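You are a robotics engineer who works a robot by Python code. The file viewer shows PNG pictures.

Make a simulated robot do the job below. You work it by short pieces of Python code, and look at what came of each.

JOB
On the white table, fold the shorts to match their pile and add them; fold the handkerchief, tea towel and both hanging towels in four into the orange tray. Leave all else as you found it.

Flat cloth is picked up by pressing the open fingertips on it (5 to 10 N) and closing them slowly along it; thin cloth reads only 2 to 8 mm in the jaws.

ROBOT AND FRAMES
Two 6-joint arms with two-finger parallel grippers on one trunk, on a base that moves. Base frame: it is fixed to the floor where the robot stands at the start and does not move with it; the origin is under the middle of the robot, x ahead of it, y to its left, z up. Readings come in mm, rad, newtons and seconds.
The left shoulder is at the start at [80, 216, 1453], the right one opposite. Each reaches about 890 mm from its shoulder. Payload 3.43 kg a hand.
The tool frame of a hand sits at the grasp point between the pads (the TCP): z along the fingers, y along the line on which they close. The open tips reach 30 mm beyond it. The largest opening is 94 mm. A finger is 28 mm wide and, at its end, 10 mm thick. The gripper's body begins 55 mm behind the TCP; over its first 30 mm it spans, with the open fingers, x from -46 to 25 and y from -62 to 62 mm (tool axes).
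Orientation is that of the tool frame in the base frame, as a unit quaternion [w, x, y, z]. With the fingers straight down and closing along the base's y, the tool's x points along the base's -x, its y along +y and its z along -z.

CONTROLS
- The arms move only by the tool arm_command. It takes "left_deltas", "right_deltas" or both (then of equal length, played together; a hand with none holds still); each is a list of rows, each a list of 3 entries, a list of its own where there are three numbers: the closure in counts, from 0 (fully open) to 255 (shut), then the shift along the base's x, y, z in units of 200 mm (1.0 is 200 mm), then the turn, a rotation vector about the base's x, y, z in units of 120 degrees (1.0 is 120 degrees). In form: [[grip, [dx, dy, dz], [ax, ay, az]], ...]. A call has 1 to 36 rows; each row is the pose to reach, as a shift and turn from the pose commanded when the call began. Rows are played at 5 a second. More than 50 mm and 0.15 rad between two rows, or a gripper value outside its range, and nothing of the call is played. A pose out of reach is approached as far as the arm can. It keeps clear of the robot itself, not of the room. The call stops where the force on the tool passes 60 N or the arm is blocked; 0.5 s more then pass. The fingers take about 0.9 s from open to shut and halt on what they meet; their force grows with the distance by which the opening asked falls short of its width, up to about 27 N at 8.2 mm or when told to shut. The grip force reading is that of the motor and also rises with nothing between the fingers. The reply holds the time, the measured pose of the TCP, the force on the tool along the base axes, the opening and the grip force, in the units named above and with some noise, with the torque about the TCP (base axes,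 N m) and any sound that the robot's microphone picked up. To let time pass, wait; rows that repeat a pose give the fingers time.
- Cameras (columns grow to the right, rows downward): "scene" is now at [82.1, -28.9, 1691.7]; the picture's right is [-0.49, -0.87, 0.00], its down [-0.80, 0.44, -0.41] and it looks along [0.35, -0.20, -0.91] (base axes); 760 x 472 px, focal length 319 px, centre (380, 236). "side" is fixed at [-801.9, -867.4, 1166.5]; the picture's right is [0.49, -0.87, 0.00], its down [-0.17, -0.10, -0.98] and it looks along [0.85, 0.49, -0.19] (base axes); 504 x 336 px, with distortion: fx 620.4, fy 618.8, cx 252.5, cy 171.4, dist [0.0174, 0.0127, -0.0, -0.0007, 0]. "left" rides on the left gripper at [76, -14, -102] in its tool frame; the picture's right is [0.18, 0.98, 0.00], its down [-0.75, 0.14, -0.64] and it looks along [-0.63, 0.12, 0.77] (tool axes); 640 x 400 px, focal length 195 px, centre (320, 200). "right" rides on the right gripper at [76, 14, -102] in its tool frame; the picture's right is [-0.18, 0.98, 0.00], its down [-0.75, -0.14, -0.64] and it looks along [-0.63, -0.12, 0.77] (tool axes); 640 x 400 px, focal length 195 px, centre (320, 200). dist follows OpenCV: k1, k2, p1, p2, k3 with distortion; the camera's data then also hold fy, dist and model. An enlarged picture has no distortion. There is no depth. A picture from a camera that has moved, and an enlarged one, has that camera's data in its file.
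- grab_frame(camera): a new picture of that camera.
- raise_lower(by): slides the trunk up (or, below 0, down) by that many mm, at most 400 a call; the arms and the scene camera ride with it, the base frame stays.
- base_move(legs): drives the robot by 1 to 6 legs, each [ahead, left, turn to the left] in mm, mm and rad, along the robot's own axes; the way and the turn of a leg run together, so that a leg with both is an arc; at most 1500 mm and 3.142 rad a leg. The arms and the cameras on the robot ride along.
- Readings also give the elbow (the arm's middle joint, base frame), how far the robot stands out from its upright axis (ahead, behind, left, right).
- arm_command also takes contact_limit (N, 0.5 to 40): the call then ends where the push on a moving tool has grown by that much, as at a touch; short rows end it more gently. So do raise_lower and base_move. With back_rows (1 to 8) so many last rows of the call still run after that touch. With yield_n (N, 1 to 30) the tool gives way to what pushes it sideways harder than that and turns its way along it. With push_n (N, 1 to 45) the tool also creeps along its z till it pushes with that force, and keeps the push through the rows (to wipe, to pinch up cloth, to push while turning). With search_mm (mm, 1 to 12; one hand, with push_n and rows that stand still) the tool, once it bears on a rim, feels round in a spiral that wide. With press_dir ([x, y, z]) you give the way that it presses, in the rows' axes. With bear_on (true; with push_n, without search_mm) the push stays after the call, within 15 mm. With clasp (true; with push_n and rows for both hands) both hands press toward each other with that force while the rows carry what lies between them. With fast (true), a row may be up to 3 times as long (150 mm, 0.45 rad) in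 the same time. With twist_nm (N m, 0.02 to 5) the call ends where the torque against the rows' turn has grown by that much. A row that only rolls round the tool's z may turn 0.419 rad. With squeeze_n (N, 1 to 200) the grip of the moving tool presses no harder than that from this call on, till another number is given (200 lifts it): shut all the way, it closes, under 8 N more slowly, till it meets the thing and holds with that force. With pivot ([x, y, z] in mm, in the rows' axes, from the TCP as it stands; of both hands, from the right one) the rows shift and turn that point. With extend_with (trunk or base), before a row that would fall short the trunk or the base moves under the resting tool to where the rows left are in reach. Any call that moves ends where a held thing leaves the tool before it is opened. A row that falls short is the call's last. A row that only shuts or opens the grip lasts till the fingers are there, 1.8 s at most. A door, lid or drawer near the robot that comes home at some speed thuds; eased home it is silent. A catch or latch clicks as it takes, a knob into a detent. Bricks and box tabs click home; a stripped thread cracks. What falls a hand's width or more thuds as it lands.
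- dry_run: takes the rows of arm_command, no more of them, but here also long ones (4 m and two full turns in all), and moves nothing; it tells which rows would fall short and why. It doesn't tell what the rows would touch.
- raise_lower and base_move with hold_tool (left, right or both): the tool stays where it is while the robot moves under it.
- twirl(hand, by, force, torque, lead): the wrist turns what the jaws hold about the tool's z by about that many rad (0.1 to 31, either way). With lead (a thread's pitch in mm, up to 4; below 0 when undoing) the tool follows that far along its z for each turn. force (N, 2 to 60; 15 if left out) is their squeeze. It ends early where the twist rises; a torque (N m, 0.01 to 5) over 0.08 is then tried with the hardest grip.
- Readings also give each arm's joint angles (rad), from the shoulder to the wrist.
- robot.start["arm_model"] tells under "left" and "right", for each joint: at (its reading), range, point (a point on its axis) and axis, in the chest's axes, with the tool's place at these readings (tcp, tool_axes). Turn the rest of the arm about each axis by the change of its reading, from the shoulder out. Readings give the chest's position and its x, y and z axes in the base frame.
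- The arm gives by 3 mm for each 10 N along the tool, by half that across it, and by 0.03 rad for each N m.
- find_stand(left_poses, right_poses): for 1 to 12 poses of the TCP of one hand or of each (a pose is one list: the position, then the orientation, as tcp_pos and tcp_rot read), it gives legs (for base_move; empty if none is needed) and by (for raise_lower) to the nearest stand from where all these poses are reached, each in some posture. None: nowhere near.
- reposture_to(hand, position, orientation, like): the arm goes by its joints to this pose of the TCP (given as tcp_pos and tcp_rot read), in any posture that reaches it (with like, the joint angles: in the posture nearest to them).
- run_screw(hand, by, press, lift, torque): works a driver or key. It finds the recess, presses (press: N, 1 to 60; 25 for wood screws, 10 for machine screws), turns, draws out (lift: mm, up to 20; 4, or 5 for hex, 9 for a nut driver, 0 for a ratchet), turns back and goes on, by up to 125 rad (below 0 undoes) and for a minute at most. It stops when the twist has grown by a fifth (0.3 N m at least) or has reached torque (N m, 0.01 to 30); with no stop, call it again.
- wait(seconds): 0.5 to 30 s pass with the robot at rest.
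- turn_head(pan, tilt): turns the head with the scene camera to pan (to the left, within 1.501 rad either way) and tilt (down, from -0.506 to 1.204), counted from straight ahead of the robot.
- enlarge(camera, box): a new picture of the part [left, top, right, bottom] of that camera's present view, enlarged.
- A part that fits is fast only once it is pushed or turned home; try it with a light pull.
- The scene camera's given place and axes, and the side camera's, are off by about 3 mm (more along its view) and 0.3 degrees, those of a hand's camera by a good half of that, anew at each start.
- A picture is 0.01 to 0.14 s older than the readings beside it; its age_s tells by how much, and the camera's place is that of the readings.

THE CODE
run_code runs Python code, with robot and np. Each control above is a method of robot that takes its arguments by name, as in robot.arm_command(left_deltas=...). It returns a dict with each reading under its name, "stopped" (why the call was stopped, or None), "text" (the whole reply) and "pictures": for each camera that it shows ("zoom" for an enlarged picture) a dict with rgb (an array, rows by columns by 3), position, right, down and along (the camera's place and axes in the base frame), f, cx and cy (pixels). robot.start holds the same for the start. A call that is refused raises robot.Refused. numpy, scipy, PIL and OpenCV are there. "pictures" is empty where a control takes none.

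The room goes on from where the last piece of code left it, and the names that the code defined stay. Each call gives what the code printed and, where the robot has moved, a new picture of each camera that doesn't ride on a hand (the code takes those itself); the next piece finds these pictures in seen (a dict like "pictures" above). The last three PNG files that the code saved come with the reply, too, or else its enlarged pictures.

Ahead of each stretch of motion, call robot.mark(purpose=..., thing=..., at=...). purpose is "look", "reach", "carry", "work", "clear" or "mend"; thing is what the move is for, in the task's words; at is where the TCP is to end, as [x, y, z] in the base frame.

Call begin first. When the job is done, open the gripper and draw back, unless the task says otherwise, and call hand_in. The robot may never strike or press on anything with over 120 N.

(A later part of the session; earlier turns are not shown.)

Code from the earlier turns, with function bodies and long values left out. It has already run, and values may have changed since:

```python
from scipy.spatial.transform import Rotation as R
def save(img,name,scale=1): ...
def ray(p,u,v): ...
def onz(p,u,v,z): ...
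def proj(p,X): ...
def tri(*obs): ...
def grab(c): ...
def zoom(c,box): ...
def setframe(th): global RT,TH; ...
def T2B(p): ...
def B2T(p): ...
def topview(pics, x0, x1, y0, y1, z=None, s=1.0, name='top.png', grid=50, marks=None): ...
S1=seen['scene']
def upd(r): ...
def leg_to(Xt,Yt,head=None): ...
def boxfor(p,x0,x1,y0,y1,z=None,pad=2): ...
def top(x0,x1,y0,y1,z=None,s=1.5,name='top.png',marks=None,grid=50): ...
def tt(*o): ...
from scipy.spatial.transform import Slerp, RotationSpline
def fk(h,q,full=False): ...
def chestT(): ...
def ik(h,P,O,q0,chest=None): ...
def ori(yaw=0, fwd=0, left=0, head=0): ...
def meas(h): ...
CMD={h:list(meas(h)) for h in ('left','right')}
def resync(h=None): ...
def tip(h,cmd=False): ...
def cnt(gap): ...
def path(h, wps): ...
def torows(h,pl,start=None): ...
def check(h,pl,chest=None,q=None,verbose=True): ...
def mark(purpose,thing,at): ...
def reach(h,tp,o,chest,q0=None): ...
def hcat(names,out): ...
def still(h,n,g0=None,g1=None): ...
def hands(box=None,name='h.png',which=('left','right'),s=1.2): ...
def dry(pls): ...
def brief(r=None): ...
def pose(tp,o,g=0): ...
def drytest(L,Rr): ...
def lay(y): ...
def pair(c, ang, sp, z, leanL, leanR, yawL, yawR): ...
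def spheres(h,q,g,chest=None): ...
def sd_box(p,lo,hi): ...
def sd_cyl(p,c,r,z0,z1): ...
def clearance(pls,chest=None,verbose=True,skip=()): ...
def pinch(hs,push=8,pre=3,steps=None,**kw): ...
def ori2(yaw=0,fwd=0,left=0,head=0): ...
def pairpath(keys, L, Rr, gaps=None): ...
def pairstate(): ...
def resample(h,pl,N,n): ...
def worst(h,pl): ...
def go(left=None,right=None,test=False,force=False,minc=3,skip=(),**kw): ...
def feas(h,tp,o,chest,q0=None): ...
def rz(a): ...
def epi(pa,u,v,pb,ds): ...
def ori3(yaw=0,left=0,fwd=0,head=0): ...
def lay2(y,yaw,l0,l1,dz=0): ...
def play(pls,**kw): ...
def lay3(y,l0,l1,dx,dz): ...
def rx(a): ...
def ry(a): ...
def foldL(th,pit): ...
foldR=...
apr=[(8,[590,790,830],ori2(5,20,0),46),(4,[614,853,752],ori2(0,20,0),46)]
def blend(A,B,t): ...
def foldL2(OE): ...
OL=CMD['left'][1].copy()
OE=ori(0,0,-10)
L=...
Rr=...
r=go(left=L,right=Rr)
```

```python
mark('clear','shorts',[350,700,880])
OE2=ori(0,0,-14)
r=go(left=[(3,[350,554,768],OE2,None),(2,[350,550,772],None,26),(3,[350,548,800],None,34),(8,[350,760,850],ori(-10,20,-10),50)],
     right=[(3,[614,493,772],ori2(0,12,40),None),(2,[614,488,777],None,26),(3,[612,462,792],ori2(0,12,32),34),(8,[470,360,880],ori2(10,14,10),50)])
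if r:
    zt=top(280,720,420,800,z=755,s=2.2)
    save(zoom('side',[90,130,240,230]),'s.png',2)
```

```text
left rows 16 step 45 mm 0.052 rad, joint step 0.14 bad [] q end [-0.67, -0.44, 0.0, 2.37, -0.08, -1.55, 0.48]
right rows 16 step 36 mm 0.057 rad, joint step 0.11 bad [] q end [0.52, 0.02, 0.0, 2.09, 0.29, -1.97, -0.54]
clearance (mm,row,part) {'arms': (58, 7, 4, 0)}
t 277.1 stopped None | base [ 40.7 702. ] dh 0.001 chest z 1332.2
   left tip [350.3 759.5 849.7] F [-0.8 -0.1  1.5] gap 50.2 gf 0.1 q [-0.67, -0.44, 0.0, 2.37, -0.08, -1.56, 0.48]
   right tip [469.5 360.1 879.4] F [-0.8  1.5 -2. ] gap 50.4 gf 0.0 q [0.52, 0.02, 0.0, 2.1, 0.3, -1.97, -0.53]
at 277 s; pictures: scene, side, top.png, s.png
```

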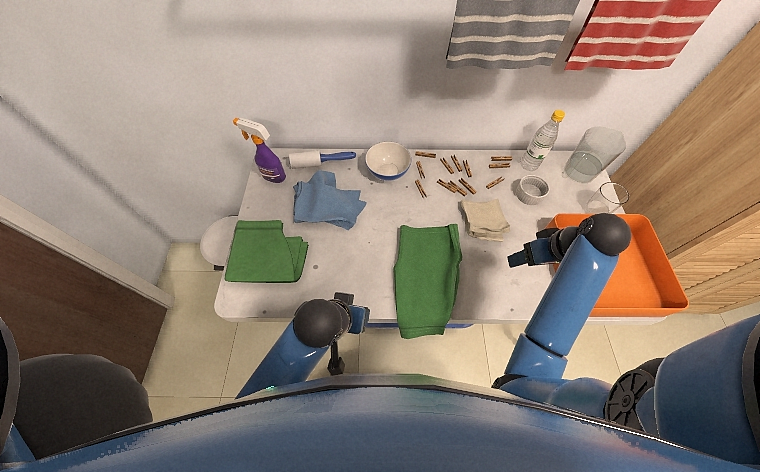

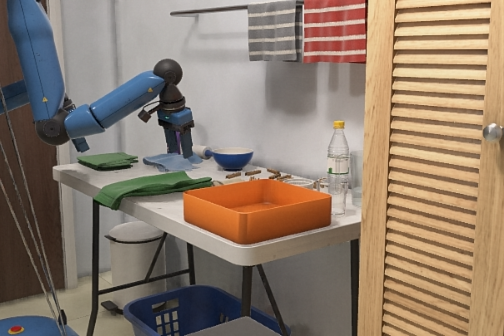

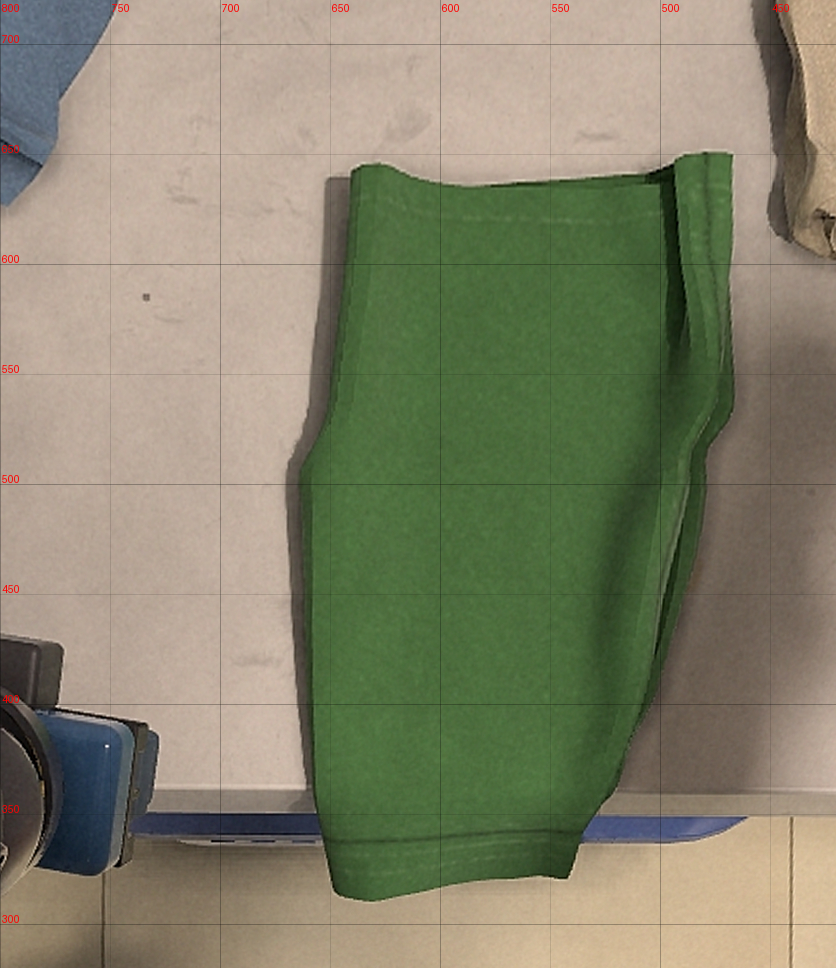

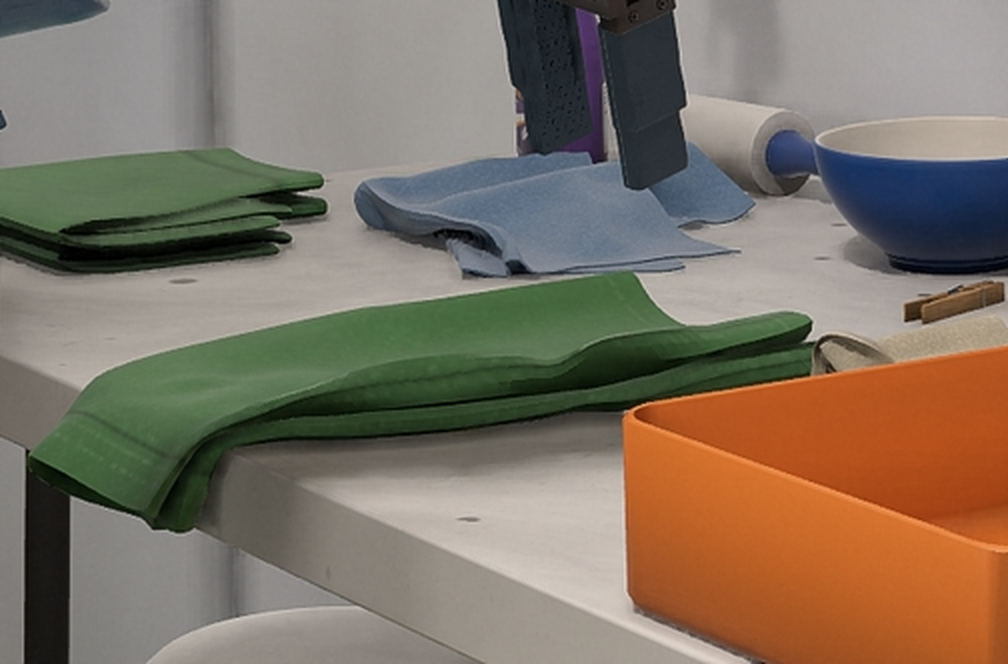

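```python
sd=zoom('side',[90,160,150,215]); save(sd,'s.png',2)
sc_=zoom('scene',[385,300,460,345]); save(sc_,'a.png',1.4)
for ch in [(-140,640,1332),(-120,600,1332),(-160,702,1332),(-120,560,1332)]:
    for hd in (0,-15,-25):
        o=ori2(-90,88,0,hd)
        q,ep,er=reach('left',(345,592,732),o,ch,[-.5,0,0,1,0,.5,0]); 
        print(ch,hd,q,ep,er)
```

```text
(-140, 640, 1332) 0 [-1.0, 0.2, 0.0, 0.62, 1.18, 1.14, -2.31] 0 0.0
(-140, 640, 1332) -15 [-0.85, 0.03, 0.0, 0.85, 0.83, 0.85, -2.18] 0 0.0
(-140, 640, 1332) -25 [-0.71, -0.02, 0.0, 0.91, 0.43, 0.69, -1.9] 0 0.0
(-120, 600, 1332) 0 [-0.98, 0.03, 0.0, 0.85, 1.19, 1.1, -2.37] 0 0.0
(-120, 600, 1332) -15 [-0.8, -0.09, 0.0, 0.99, 0.79, 0.81, -2.16] 0 0.0
(-120, 600, 1332) -25 [-0.63, -0.13, 0.0, 1.03, 0.31, 0.66, -1.81] 0 0.0
(-160, 702, 1332) 0 [-1.03, 0.47, 0.0, 0.22, 1.17, 1.14, -2.19] 4 0.07
(-160, 702, 1332) -15 [-0.93, 0.29, 0.0, 0.48, 0.85, 0.96, -2.12] 0 0.0
(-160, 702, 1332) -25 [-0.82, 0.18, 0.0, 0.65, 0.55, 0.79, -1.97] 0 0.0
(-120, 560, 1332) 0 [-0.88, -0.07, 0.0, 0.96, 1.12, 1.03, -2.35] 0 0.0
(-120, 560, 1332) -15 [-0.66, -0.17, 0.0, 1.06, 0.61, 0.74, -2.03] 0 0.0
(-120, 560, 1332) -25 [-0.46, -0.19, 0.0, 1.08, 0.03, 0.65, -1.6] 0 0.0
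at 277 s; pictures: s.png, a.png
```

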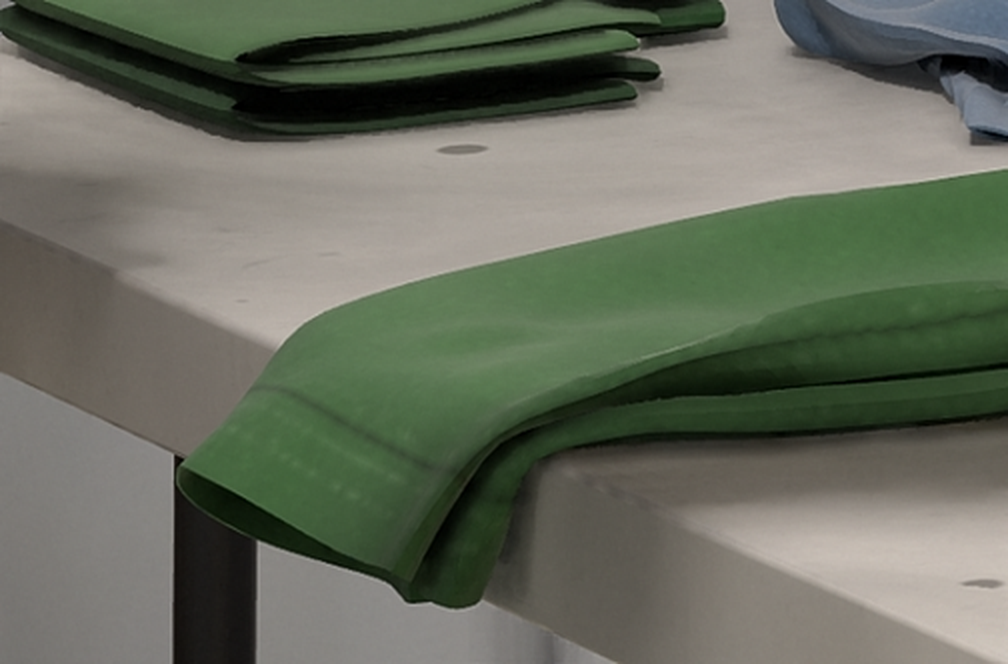

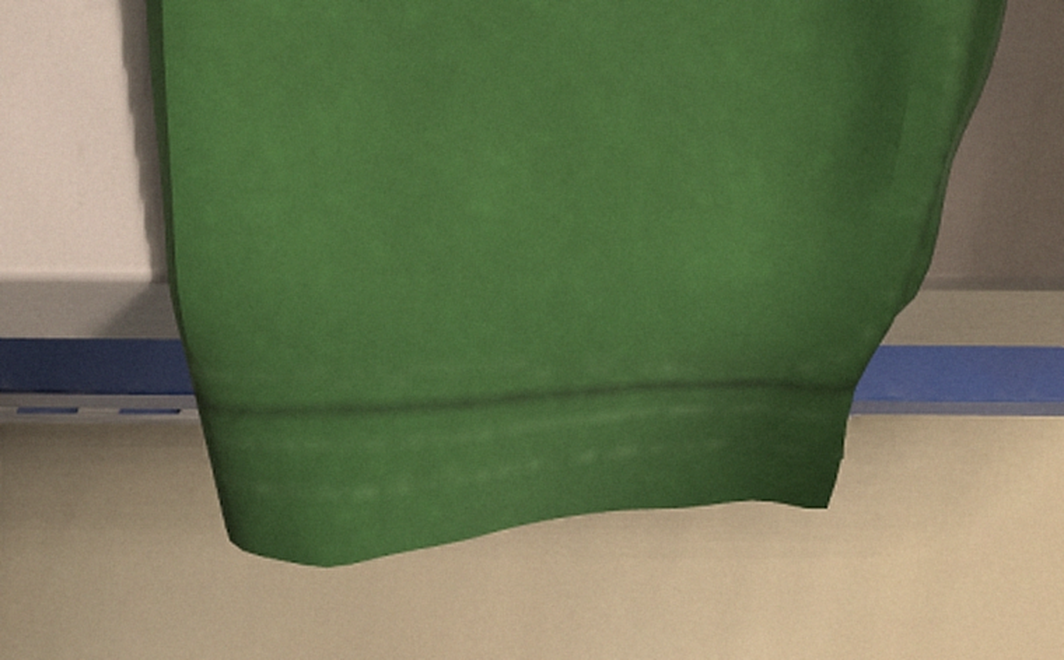

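```python
print('top corner R',tt((sd,400/2,575/2),(sc_,828/1.4,507/1.4)))
print('fold end',tt((sd,180/2,470/2),(sc_,260/1.4,553/1.4)))
print('seam R',tt((sd,440/2,468/2),(sc_,850/1.4,388/1.4)))
def ony(p,u,v,Y):
    o,d=ray(p,u,v); o=B2T(o); d=B2T(d); return o+d*(Y-o[1])/d[1]
def onx(p,u,v,X):
    o,d=ray(p,u,v); o=B2T(o); d=B2T(d); return o+d*(X-o[0])/d[0]
print('lower corner',ony(sd,468/2,606/2,535),'lowest mid',ony(sd,300/2,555/2,600))
print('table edge',B2T(onz(sc_,1000/1.4,288/1.4,740)),B2T(onz(sc_,1000/1.4,346/1.4,697)))
```

```text
top corner R (array([332.9, 532.3, 710.7]), [2.7, 2.7])
fold end (array([322.9, 639.5, 717.5]), [2.6, 2.6])
seam R (array([346.6, 531.9, 736.1]), [0.5, 0.5])
lower corner [354.2 535.  699.9] lowest mid [339.5 600.  701.7]
table edge [363.6 503.3 740. ] [363.9 494.4 697. ]
at 277 s; pictures: none, as the robot has not moved
```

```python
mark('reach','shorts',[325,593,731])
r=upd(robot.base_move(legs=[leg_to(-130,620)])); resync(); brief(r)
oG=ori2(-90,88,0,-15)
r=go(left=[(8,[255,625,770],ori2(-55,60,0,-15),70),(6,[300,598,731],oG,80)])
if r:
    hp=hands(which=['left'],s=1.6)
    save(zoom('side',[40,140,160,220]),'s.png',2)
```

```text
t 279.3 stopped None | base [-129.8  618.4] dh 0.002 chest z 1332.2
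   left tip [178.6 676.8 849.5] F [-0.4  0.7  0.1] gap 50.2 gf 0.1 q [-0.68, -0.44, 0.0, 2.37, -0.08, -1.55, 0.48]
   right tip [298.  276.6 879.6] F [ 2.7  0.6 -2.2] gap 50.4 gf 0.0 q [0.52, 0.02, 0.0, 2.09, 0.3, -1.97, -0.53]
left rows 16 step 15 mm 0.137 rad, joint step 0.17 bad [] q end [-0.96, -0.12, 0.0, 1.01, -2.18, -0.91, 0.88]
clearance (mm,row,part) {'arms': (195, 5, 2, 0)}
t 283.3 stopped None | base [-129.7  618.5] dh 0.002 chest z 1332.2
   left tip [300.5 598.4 730.7] F [ 2.4  1.2 -0.8] gap 81.1 gf 0.0 q [-0.96, -0.13, 0.0, 1.02, -2.18, -0.91, 0.88]
   right tip [298.4 276.9 879.5] F [ 2.6  0.8 -2.4] gap 50.4 gf 0.0 q [0.52, 0.02, 0.0, 2.09, 0.3, -1.97, -0.53]
at 283 s; pictures: scene, side, h.png, s.png
```

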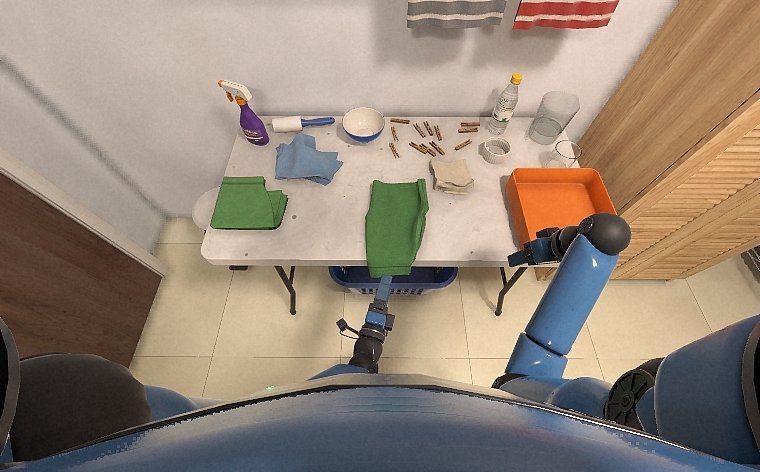

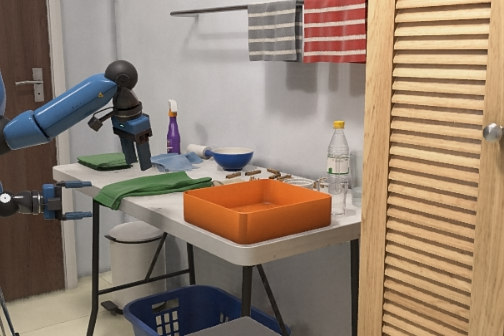

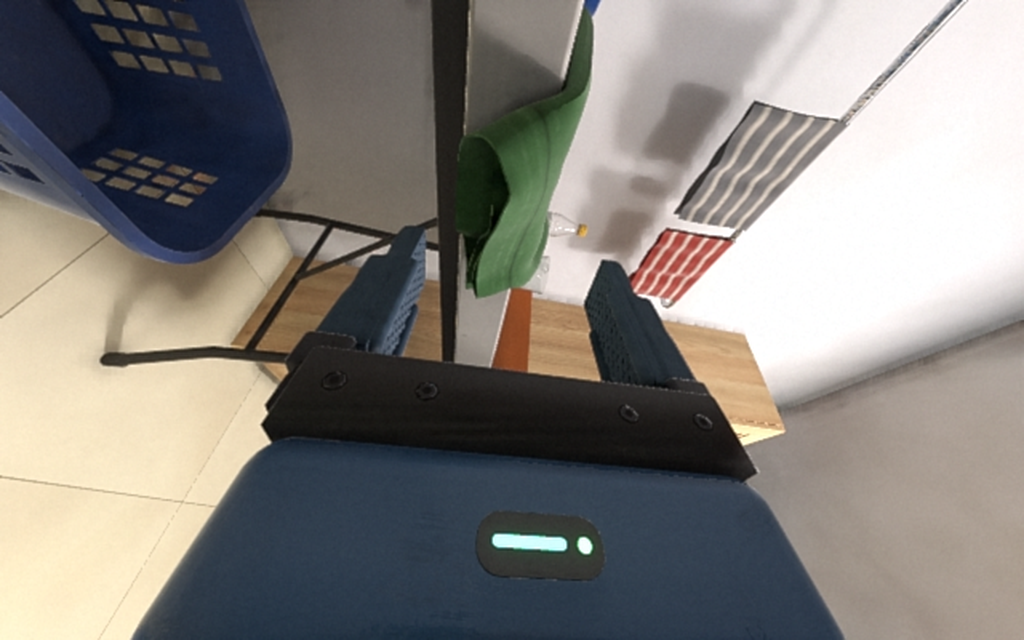

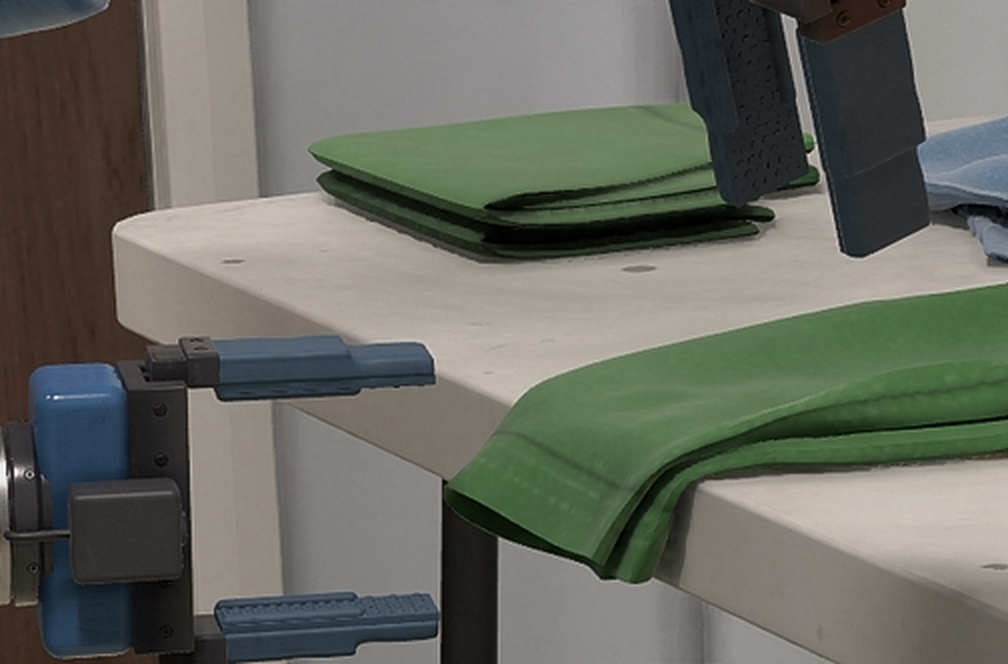

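```python
r=go(left=[(4,[353,585,726],oG,82),(3,[351,585,740],oG,62),(2,[348,586,749],oG,36),(1,[348,586,750],oG,18),(2,[348,586,749],oG,0)],minc=-3,skip=('table',))
if r:
    hp=hands([220,80,420,230],which=['left'],s=1.6)
    save(zoom('side',[60,150,160,220]),'s.png',2)
```

```text
left rows 12 step 21 mm 0.001 rad, joint step 0.07 bad [] q end [-0.84, -0.06, 0.0, 1.03, -2.26, -0.78, 0.88]
clearance (mm,row,part) {'arms': (258, 10, 1, 0)}
t 286.3 stopped None | base [-129.6  618.4] dh 0.002 chest z 1332.2
   left tip [347.5 585.7 749.4] F [ 3.6 -0.4 -1.7] gap 6.5 gf 26.9 q [-0.83, -0.07, 0.0, 1.04, -2.26, -0.78, 0.88]
   right tip [298.4 276.9 879.5] F [ 1.8  1.2 -2.7] gap 50.4 gf 0.0 q [0.52, 0.02, 0.0, 2.09, 0.3, -1.97, -0.53]
at 287 s; pictures: scene, side, h.png, s.png
```

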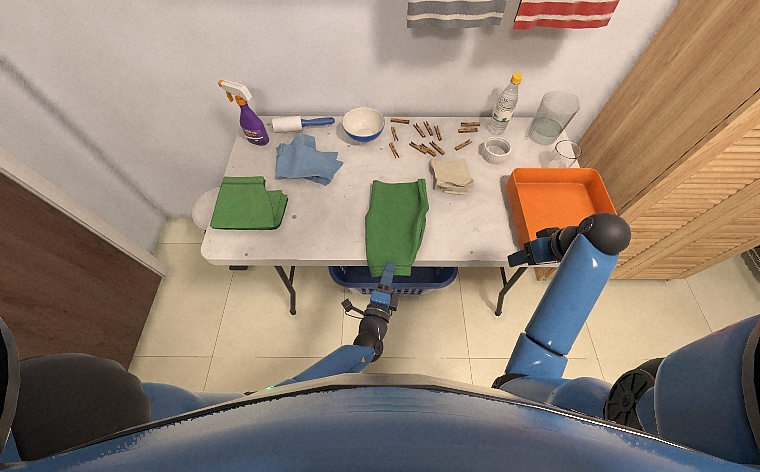

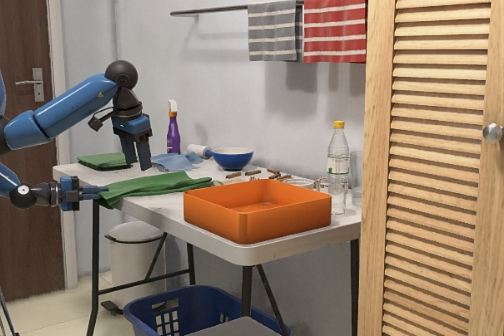

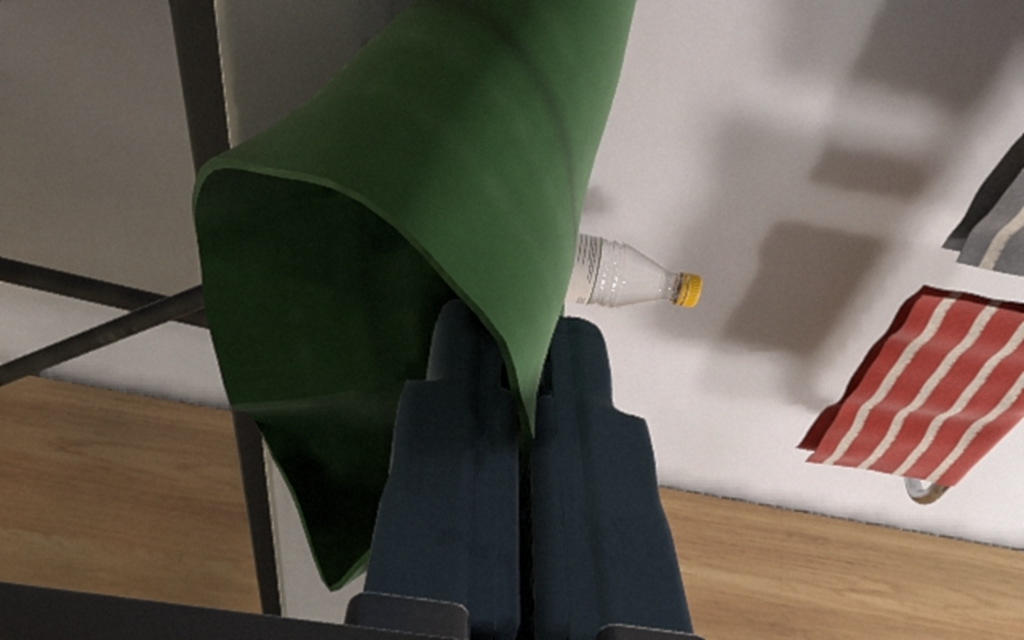

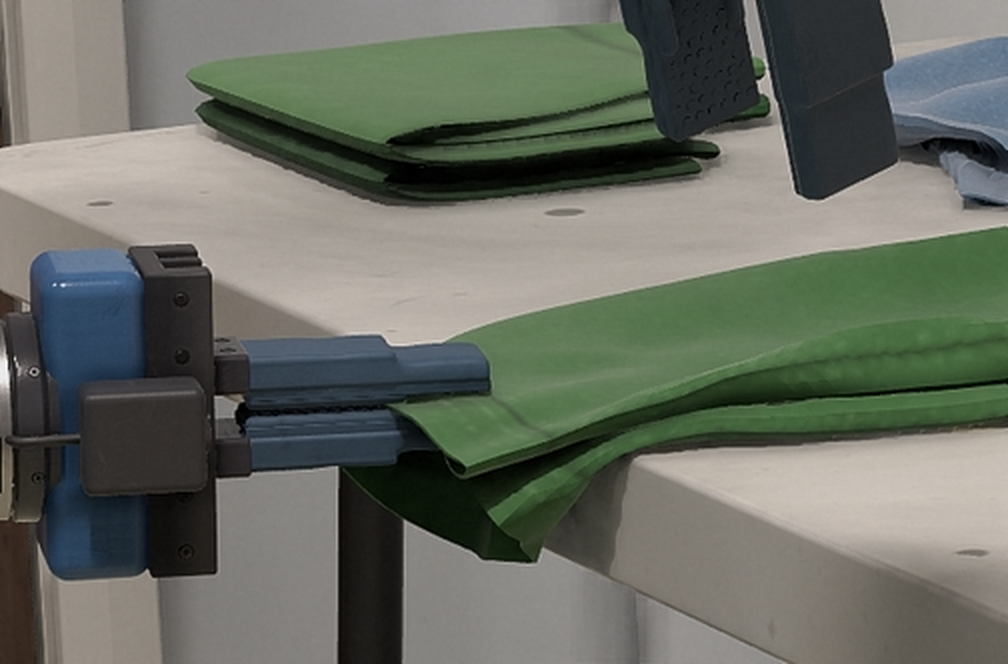

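```python
sd=zoom('side',[88,180,132,214]); save(sd,'s.png',2.2)
a=np.asarray(sd['rgb']).astype(float); save(np.clip(255*(a/255)**0.55,0,255),'s.png',2.2)
sl=zoom('left',[240,120,360,240]); a=np.asarray(sl['rgb']).astype(float); save(np.clip(255*(a/255)**0.5,0,255),'l.png',1.7)
```

```text
at 287 s; pictures: s.png, l.png
```

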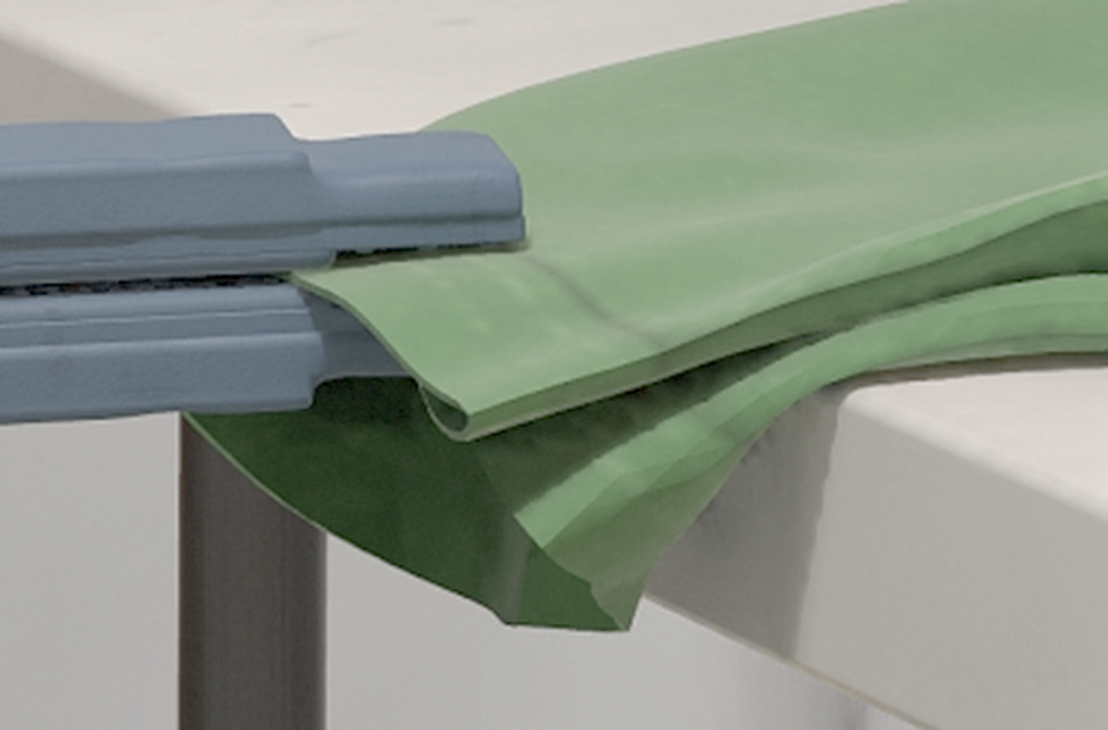

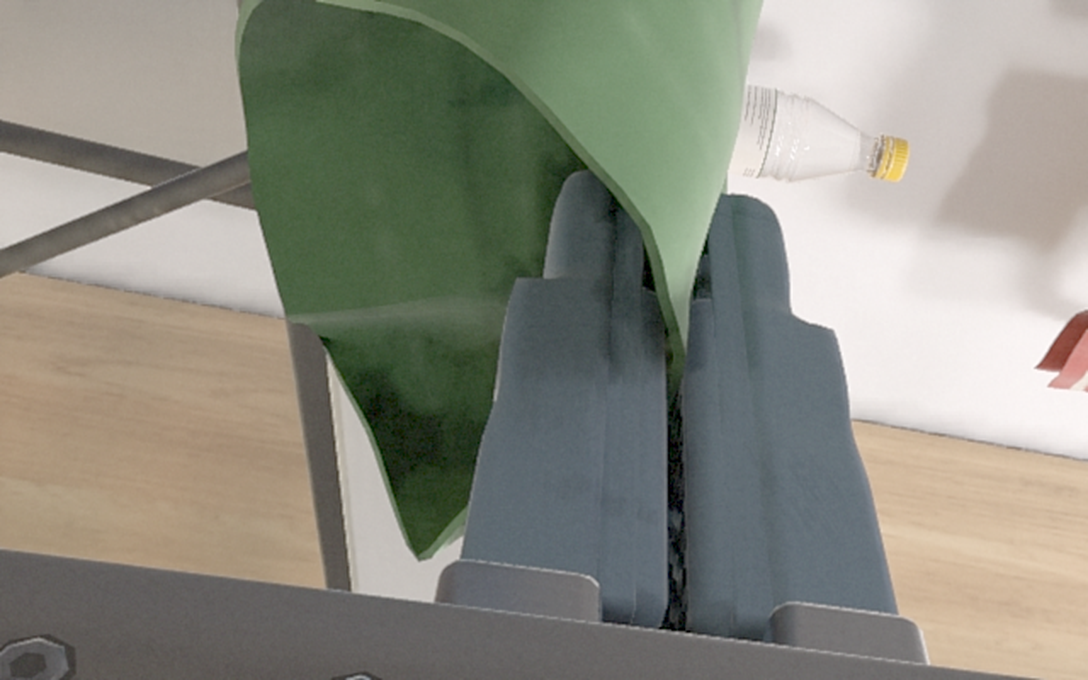

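```python
def oS(f): return ry(88-f)@ori2(-90,88,0,-15)
print(oS(45)[:,2].round(2).tolist())
mark('carry','shorts',[430,592,1115])
r=go(left=[(4,[362,586,830],oS(80),None),(5,[410,586,970],oS(62),None),(5,[450,586,1095],oS(45),None)],skip=('table',))
if r:
    upd(robot.wait(seconds=1))
    hp=hands(which=['left'],s=1.5)
    save(zoom('side',[40,50,240,200]),'s.png',2)
    save(zoom('scene',[320,140,470,260]),'a.png',1.5)
```

```text
[0.68, -0.26, -0.68]
left rows 14 step 33 mm 0.063 rad, joint step 0.36 bad [] q end [-0.51, 0.41, 0.0, 2.13, -0.11, -1.73, -1.24]
clearance (mm,row,part) {'arms': (210, 4, 2, 0)}
t 290.0 stopped None | base [-129.6  618.4] dh 0.002 chest z 1332.1
   left tip [ 450.9  586.1 1094.5] F [ 0.8  1.3 -1.9] gap 6.5 gf 27.0 q [-0.51, 0.4, 0.0, 2.14, -0.12, -1.73, -1.24]
   right tip [298.8 276.6 879.1] F [ 1.4  1.7 -2.4] gap 50.4 gf 0.1 q [0.52, 0.02, 0.0, 2.09, 0.3, -1.97, -0.53]
at 292 s; pictures: scene, side, h.png, s.png, a.png
```

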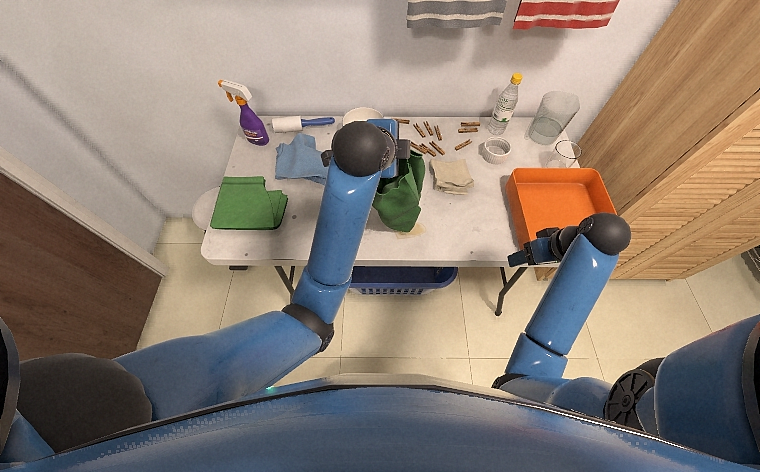

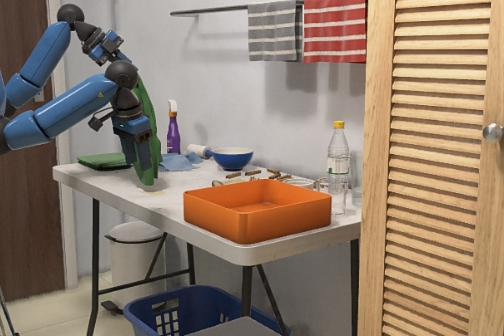

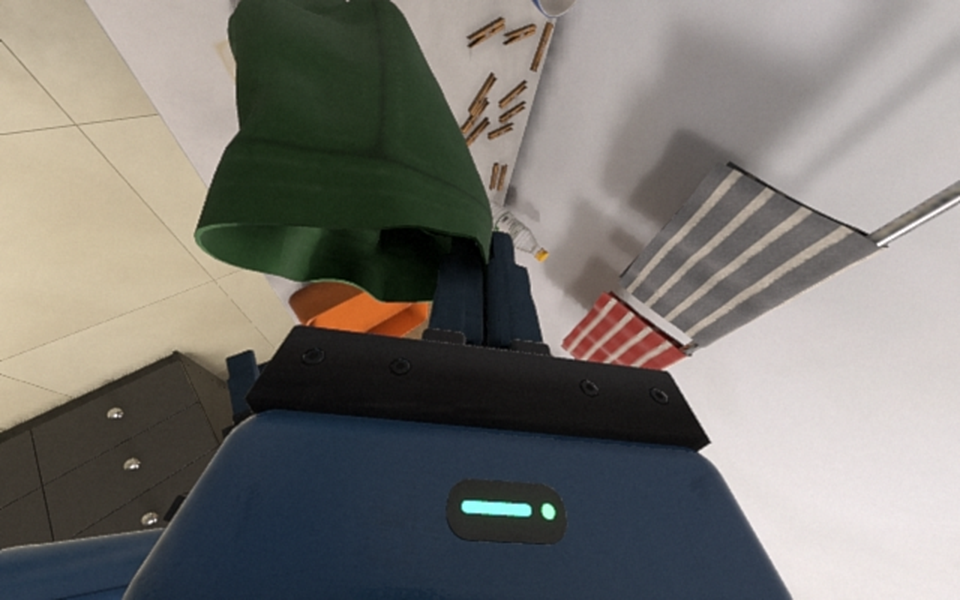

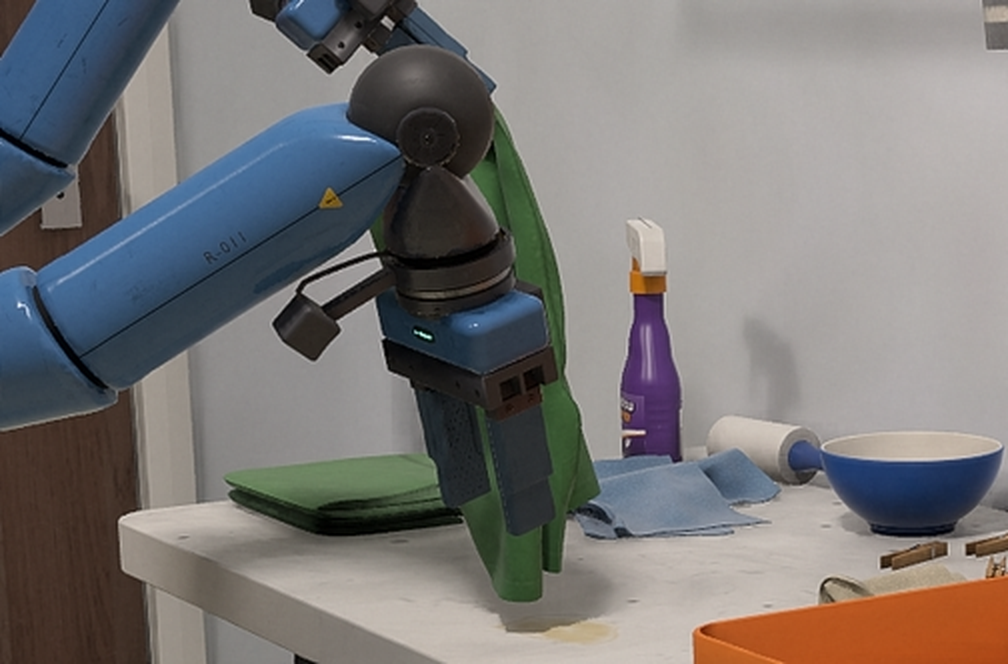

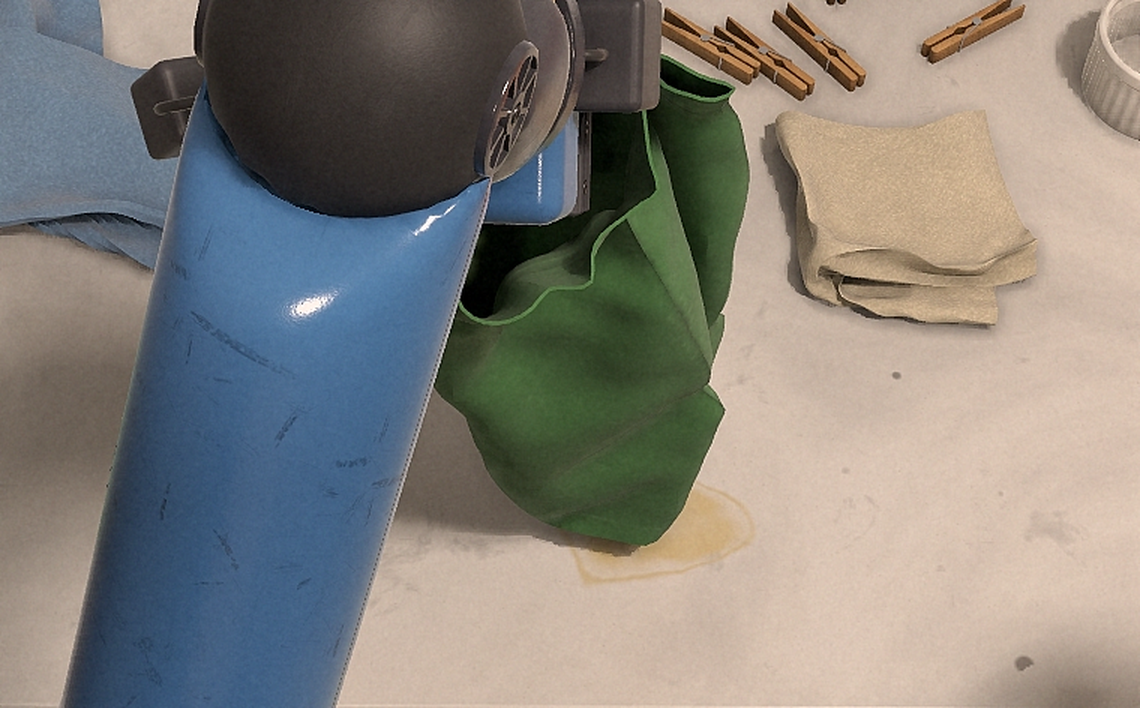

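```python
o,d=ray(S1,25,218); print('chair ray',[B2T(o+d*(z-o[2])/d[2]) for z in (850,600,450)])
mark('mend','shorts',[440,450,1100])
r=go(right=[(11,[440,465,1075],ori3(90,62,10),70)])
if r:
    sb=zoom('scene',[375,135,445,215]); save(sb,'b.png',1.6)
    sa=zoom('side',[95,55,185,145]); save(sa,'a.png',2.2)
    sr=zoom('right',[200,40,440,240]); save(sr,'r.png',1.7)
```

```text
chair ray [array([-825.5, 1404.4,  850. ]), array([-1081.9,  1787.2,   600. ]), array([-1235.8,  2016.9,   450. ])]
right rows 12 step 25 mm 0.135 rad, joint step 0.09 bad [] q end [0.3, 0.5, 0.0, 1.67, 1.26, -1.99, -1.29]
clearance (mm,row,part) {'arms': (110, 11, 6, 6)}
t 295.6 stopped None | base [-129.6  618.4] dh 0.002 chest z 1332.2
   left tip [ 451.3  586.5 1094.3] F [ 1.2 -0.9 -2.4] gap 6.5 gf 27.2 q [-0.51, 0.4, 0.0, 2.14, -0.12, -1.72, -1.24]
   right tip [ 440.7  465.7 1074.9] F [-0.  -0.8 -2.8] gap 68.4 gf 0.0 q [0.3, 0.52, 0.0, 1.66, 1.26, -2.0, -1.28]
at 296 s; pictures: scene, side, b.png, a.png, r.png
```

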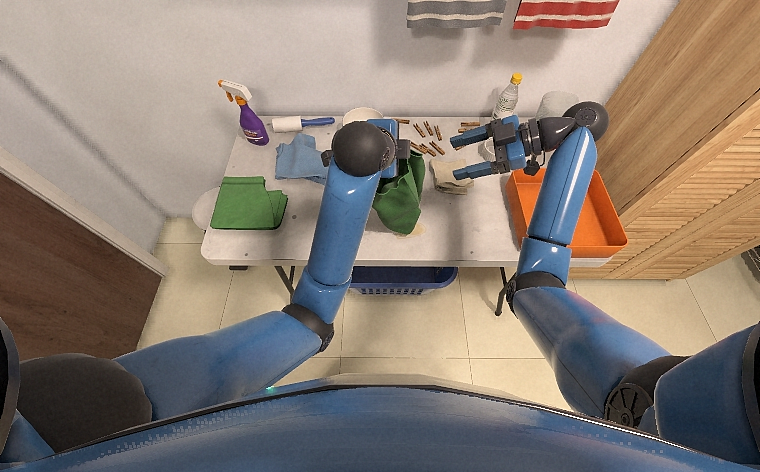

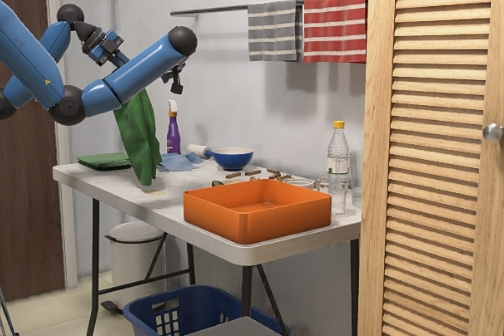

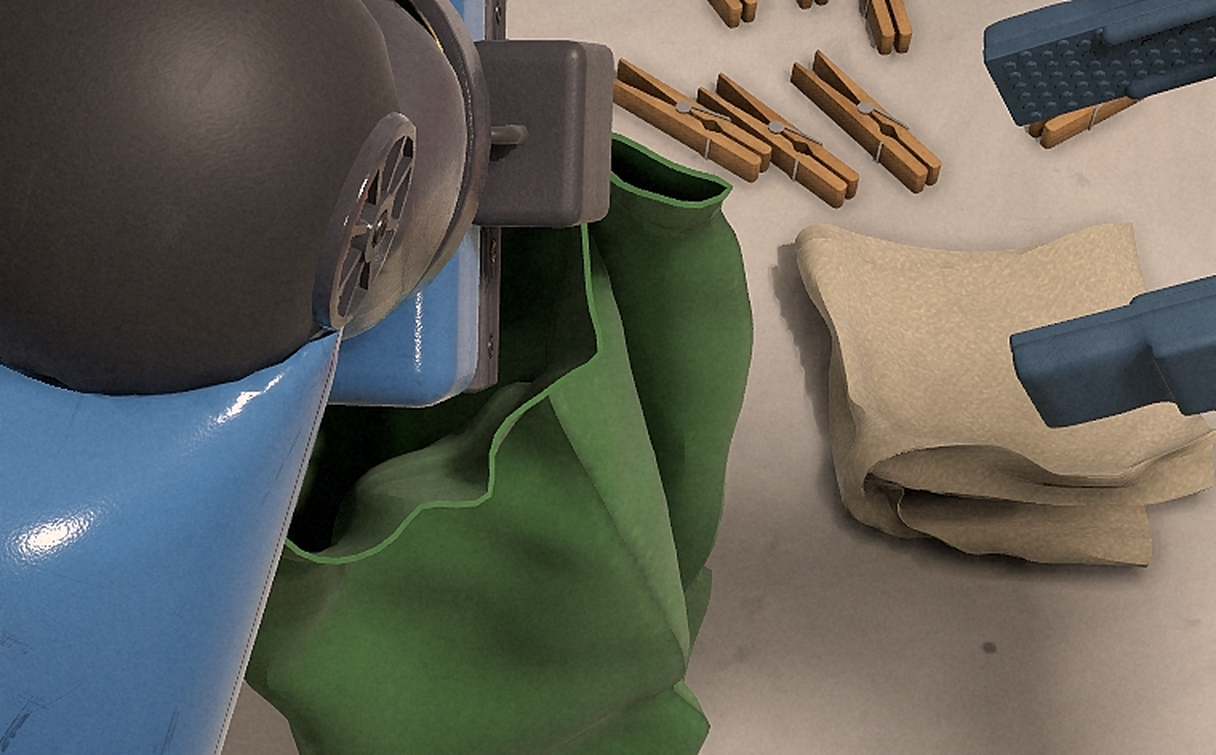

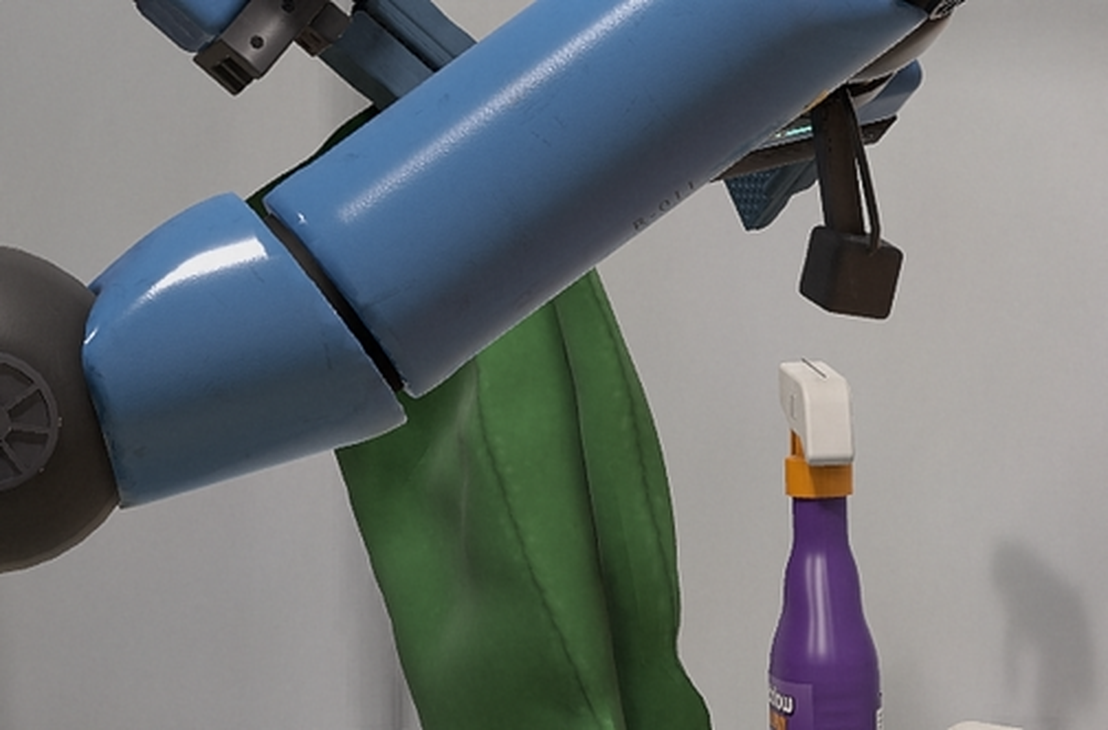

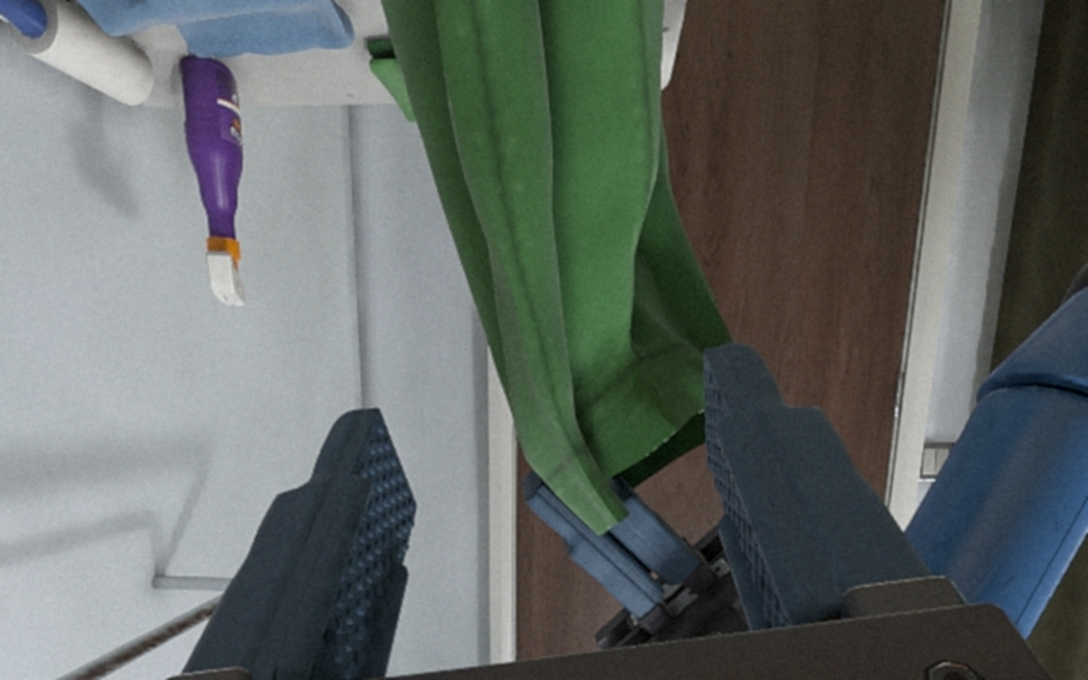

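```python
print('S2 top',tt((sb,730/1.6,188/1.6),(sr,612/1.7,528/1.7)))
for uv in [(600,355),(550,395),(490,495),(420,508),(320,560)]:
    print(uv,[(a.tolist(),(b*1.7).round().tolist()) for a,b in epi(sb,uv[0]/1.6,uv[1]/1.6,sr,[640,655,670,685])])
a=np.asarray(zoom('right',[300,110,400,215])['rgb']).astype(float); save(np.clip(255*(a/255)**0.6,0,255),'r.png',1.7)
```

```text
S2 top (array([ 421.8,  533.5, 1109. ]), [1.9, 1.9])
(600, 355) [([386.0, 562.0, 1096.0], [715.0, 477.0]), ([395.0, 560.0, 1084.0], [690.0, 446.0]), ([405.0, 559.0, 1073.0], [665.0, 414.0]), ([415.0, 558.0, 1062.0], [639.0, 381.0])]
(550, 395) [([380.0, 572.0, 1090.0], [727.0, 459.0]), ([390.0, 571.0, 1078.0], [703.0, 428.0]), ([399.0, 570.0, 1067.0], [679.0, 396.0]), ([409.0, 569.0, 1055.0], [655.0, 364.0])]
(490, 495) [([365.0, 584.0, 1076.0], [764.0, 422.0]), ([374.0, 583.0, 1064.0], [742.0, 391.0]), ([383.0, 583.0, 1052.0], [720.0, 359.0]), ([392.0, 582.0, 1041.0], [698.0, 327.0])]
(420, 508) [([363.0, 599.0, 1074.0], [760.0, 415.0]), ([372.0, 598.0, 1062.0], [739.0, 386.0]), ([381.0, 598.0, 1050.0], [719.0, 355.0]), ([391.0, 597.0, 1038.0], [697.0, 325.0])]
(320, 560) [([354.0, 620.0, 1067.0], [770.0, 399.0]), ([364.0, 620.0, 1055.0], [751.0, 370.0]), ([373.0, 620.0, 1043.0], [732.0, 342.0]), ([382.0, 620.0, 1031.0], [712.0, 313.0])]
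at 296 s; pictures: r.png
```

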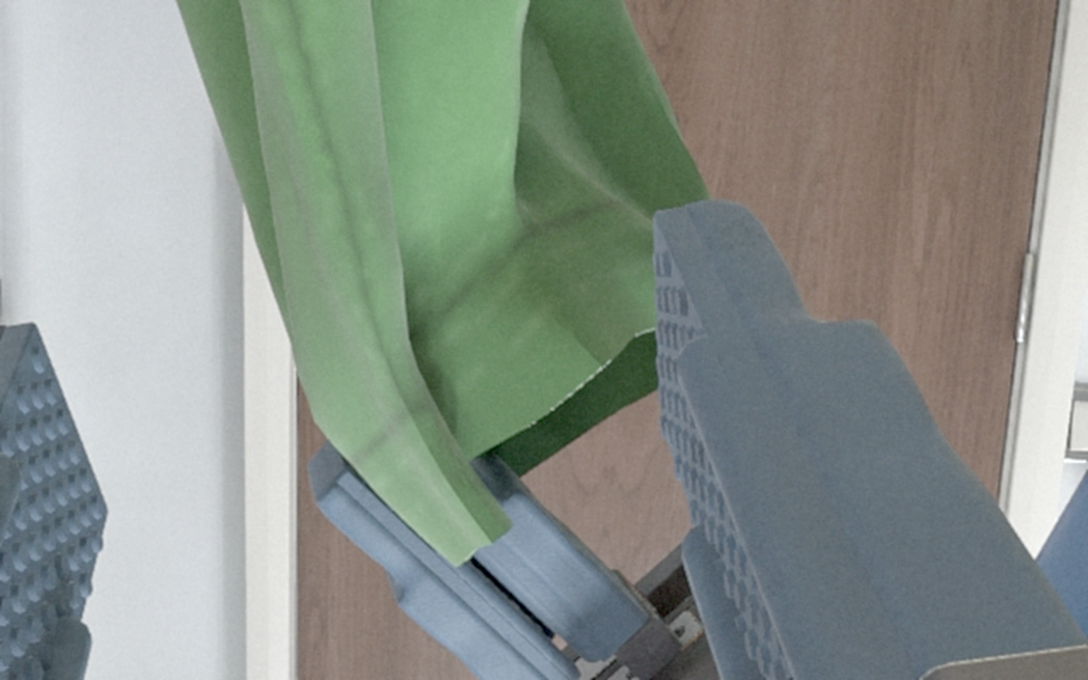

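```python
mark('mend','shorts',[424,524,1107])
oR=ori3(90,56,42)
r=go(right=[(5,[416,508,1113],oR,36),(3,[436,549,1094],oR,32),(1,None,None,16),(2,None,None,0)])
if r:
    sr=zoom('right',[220,60,440,230]); save(sr,'r.png',1.5)
    sb=zoom('scene',[375,125,455,200]); save(sb,'b.png',1.4)
```

```text
right rows 11 step 22 mm 0.114 rad, joint step 0.13 bad [] q end [0.13, 0.31, 0.0, 2.03, 1.06, -1.67, -1.59]
clearance (mm,row,part) {'arms': (23, 7, 6, 6)}
t 300.5 stopped None | base [-129.6  618.4] dh 0.002 chest z 1332.2
   left tip [ 450.7  585.9 1094.2] F [-0.7 -2.  -2. ] gap 6.5 gf 26.6 q [-0.51, 0.4, 0.0, 2.14, -0.12, -1.72, -1.24]
   right tip [ 436.   548.2 1094.1] F [2.5 1.4 1.3] gap 3.1 gf 27.2 q [0.12, 0.3, 0.0, 2.03, 1.06, -1.66, -1.59]
at 301 s; pictures: scene, side, r.png, b.png
```

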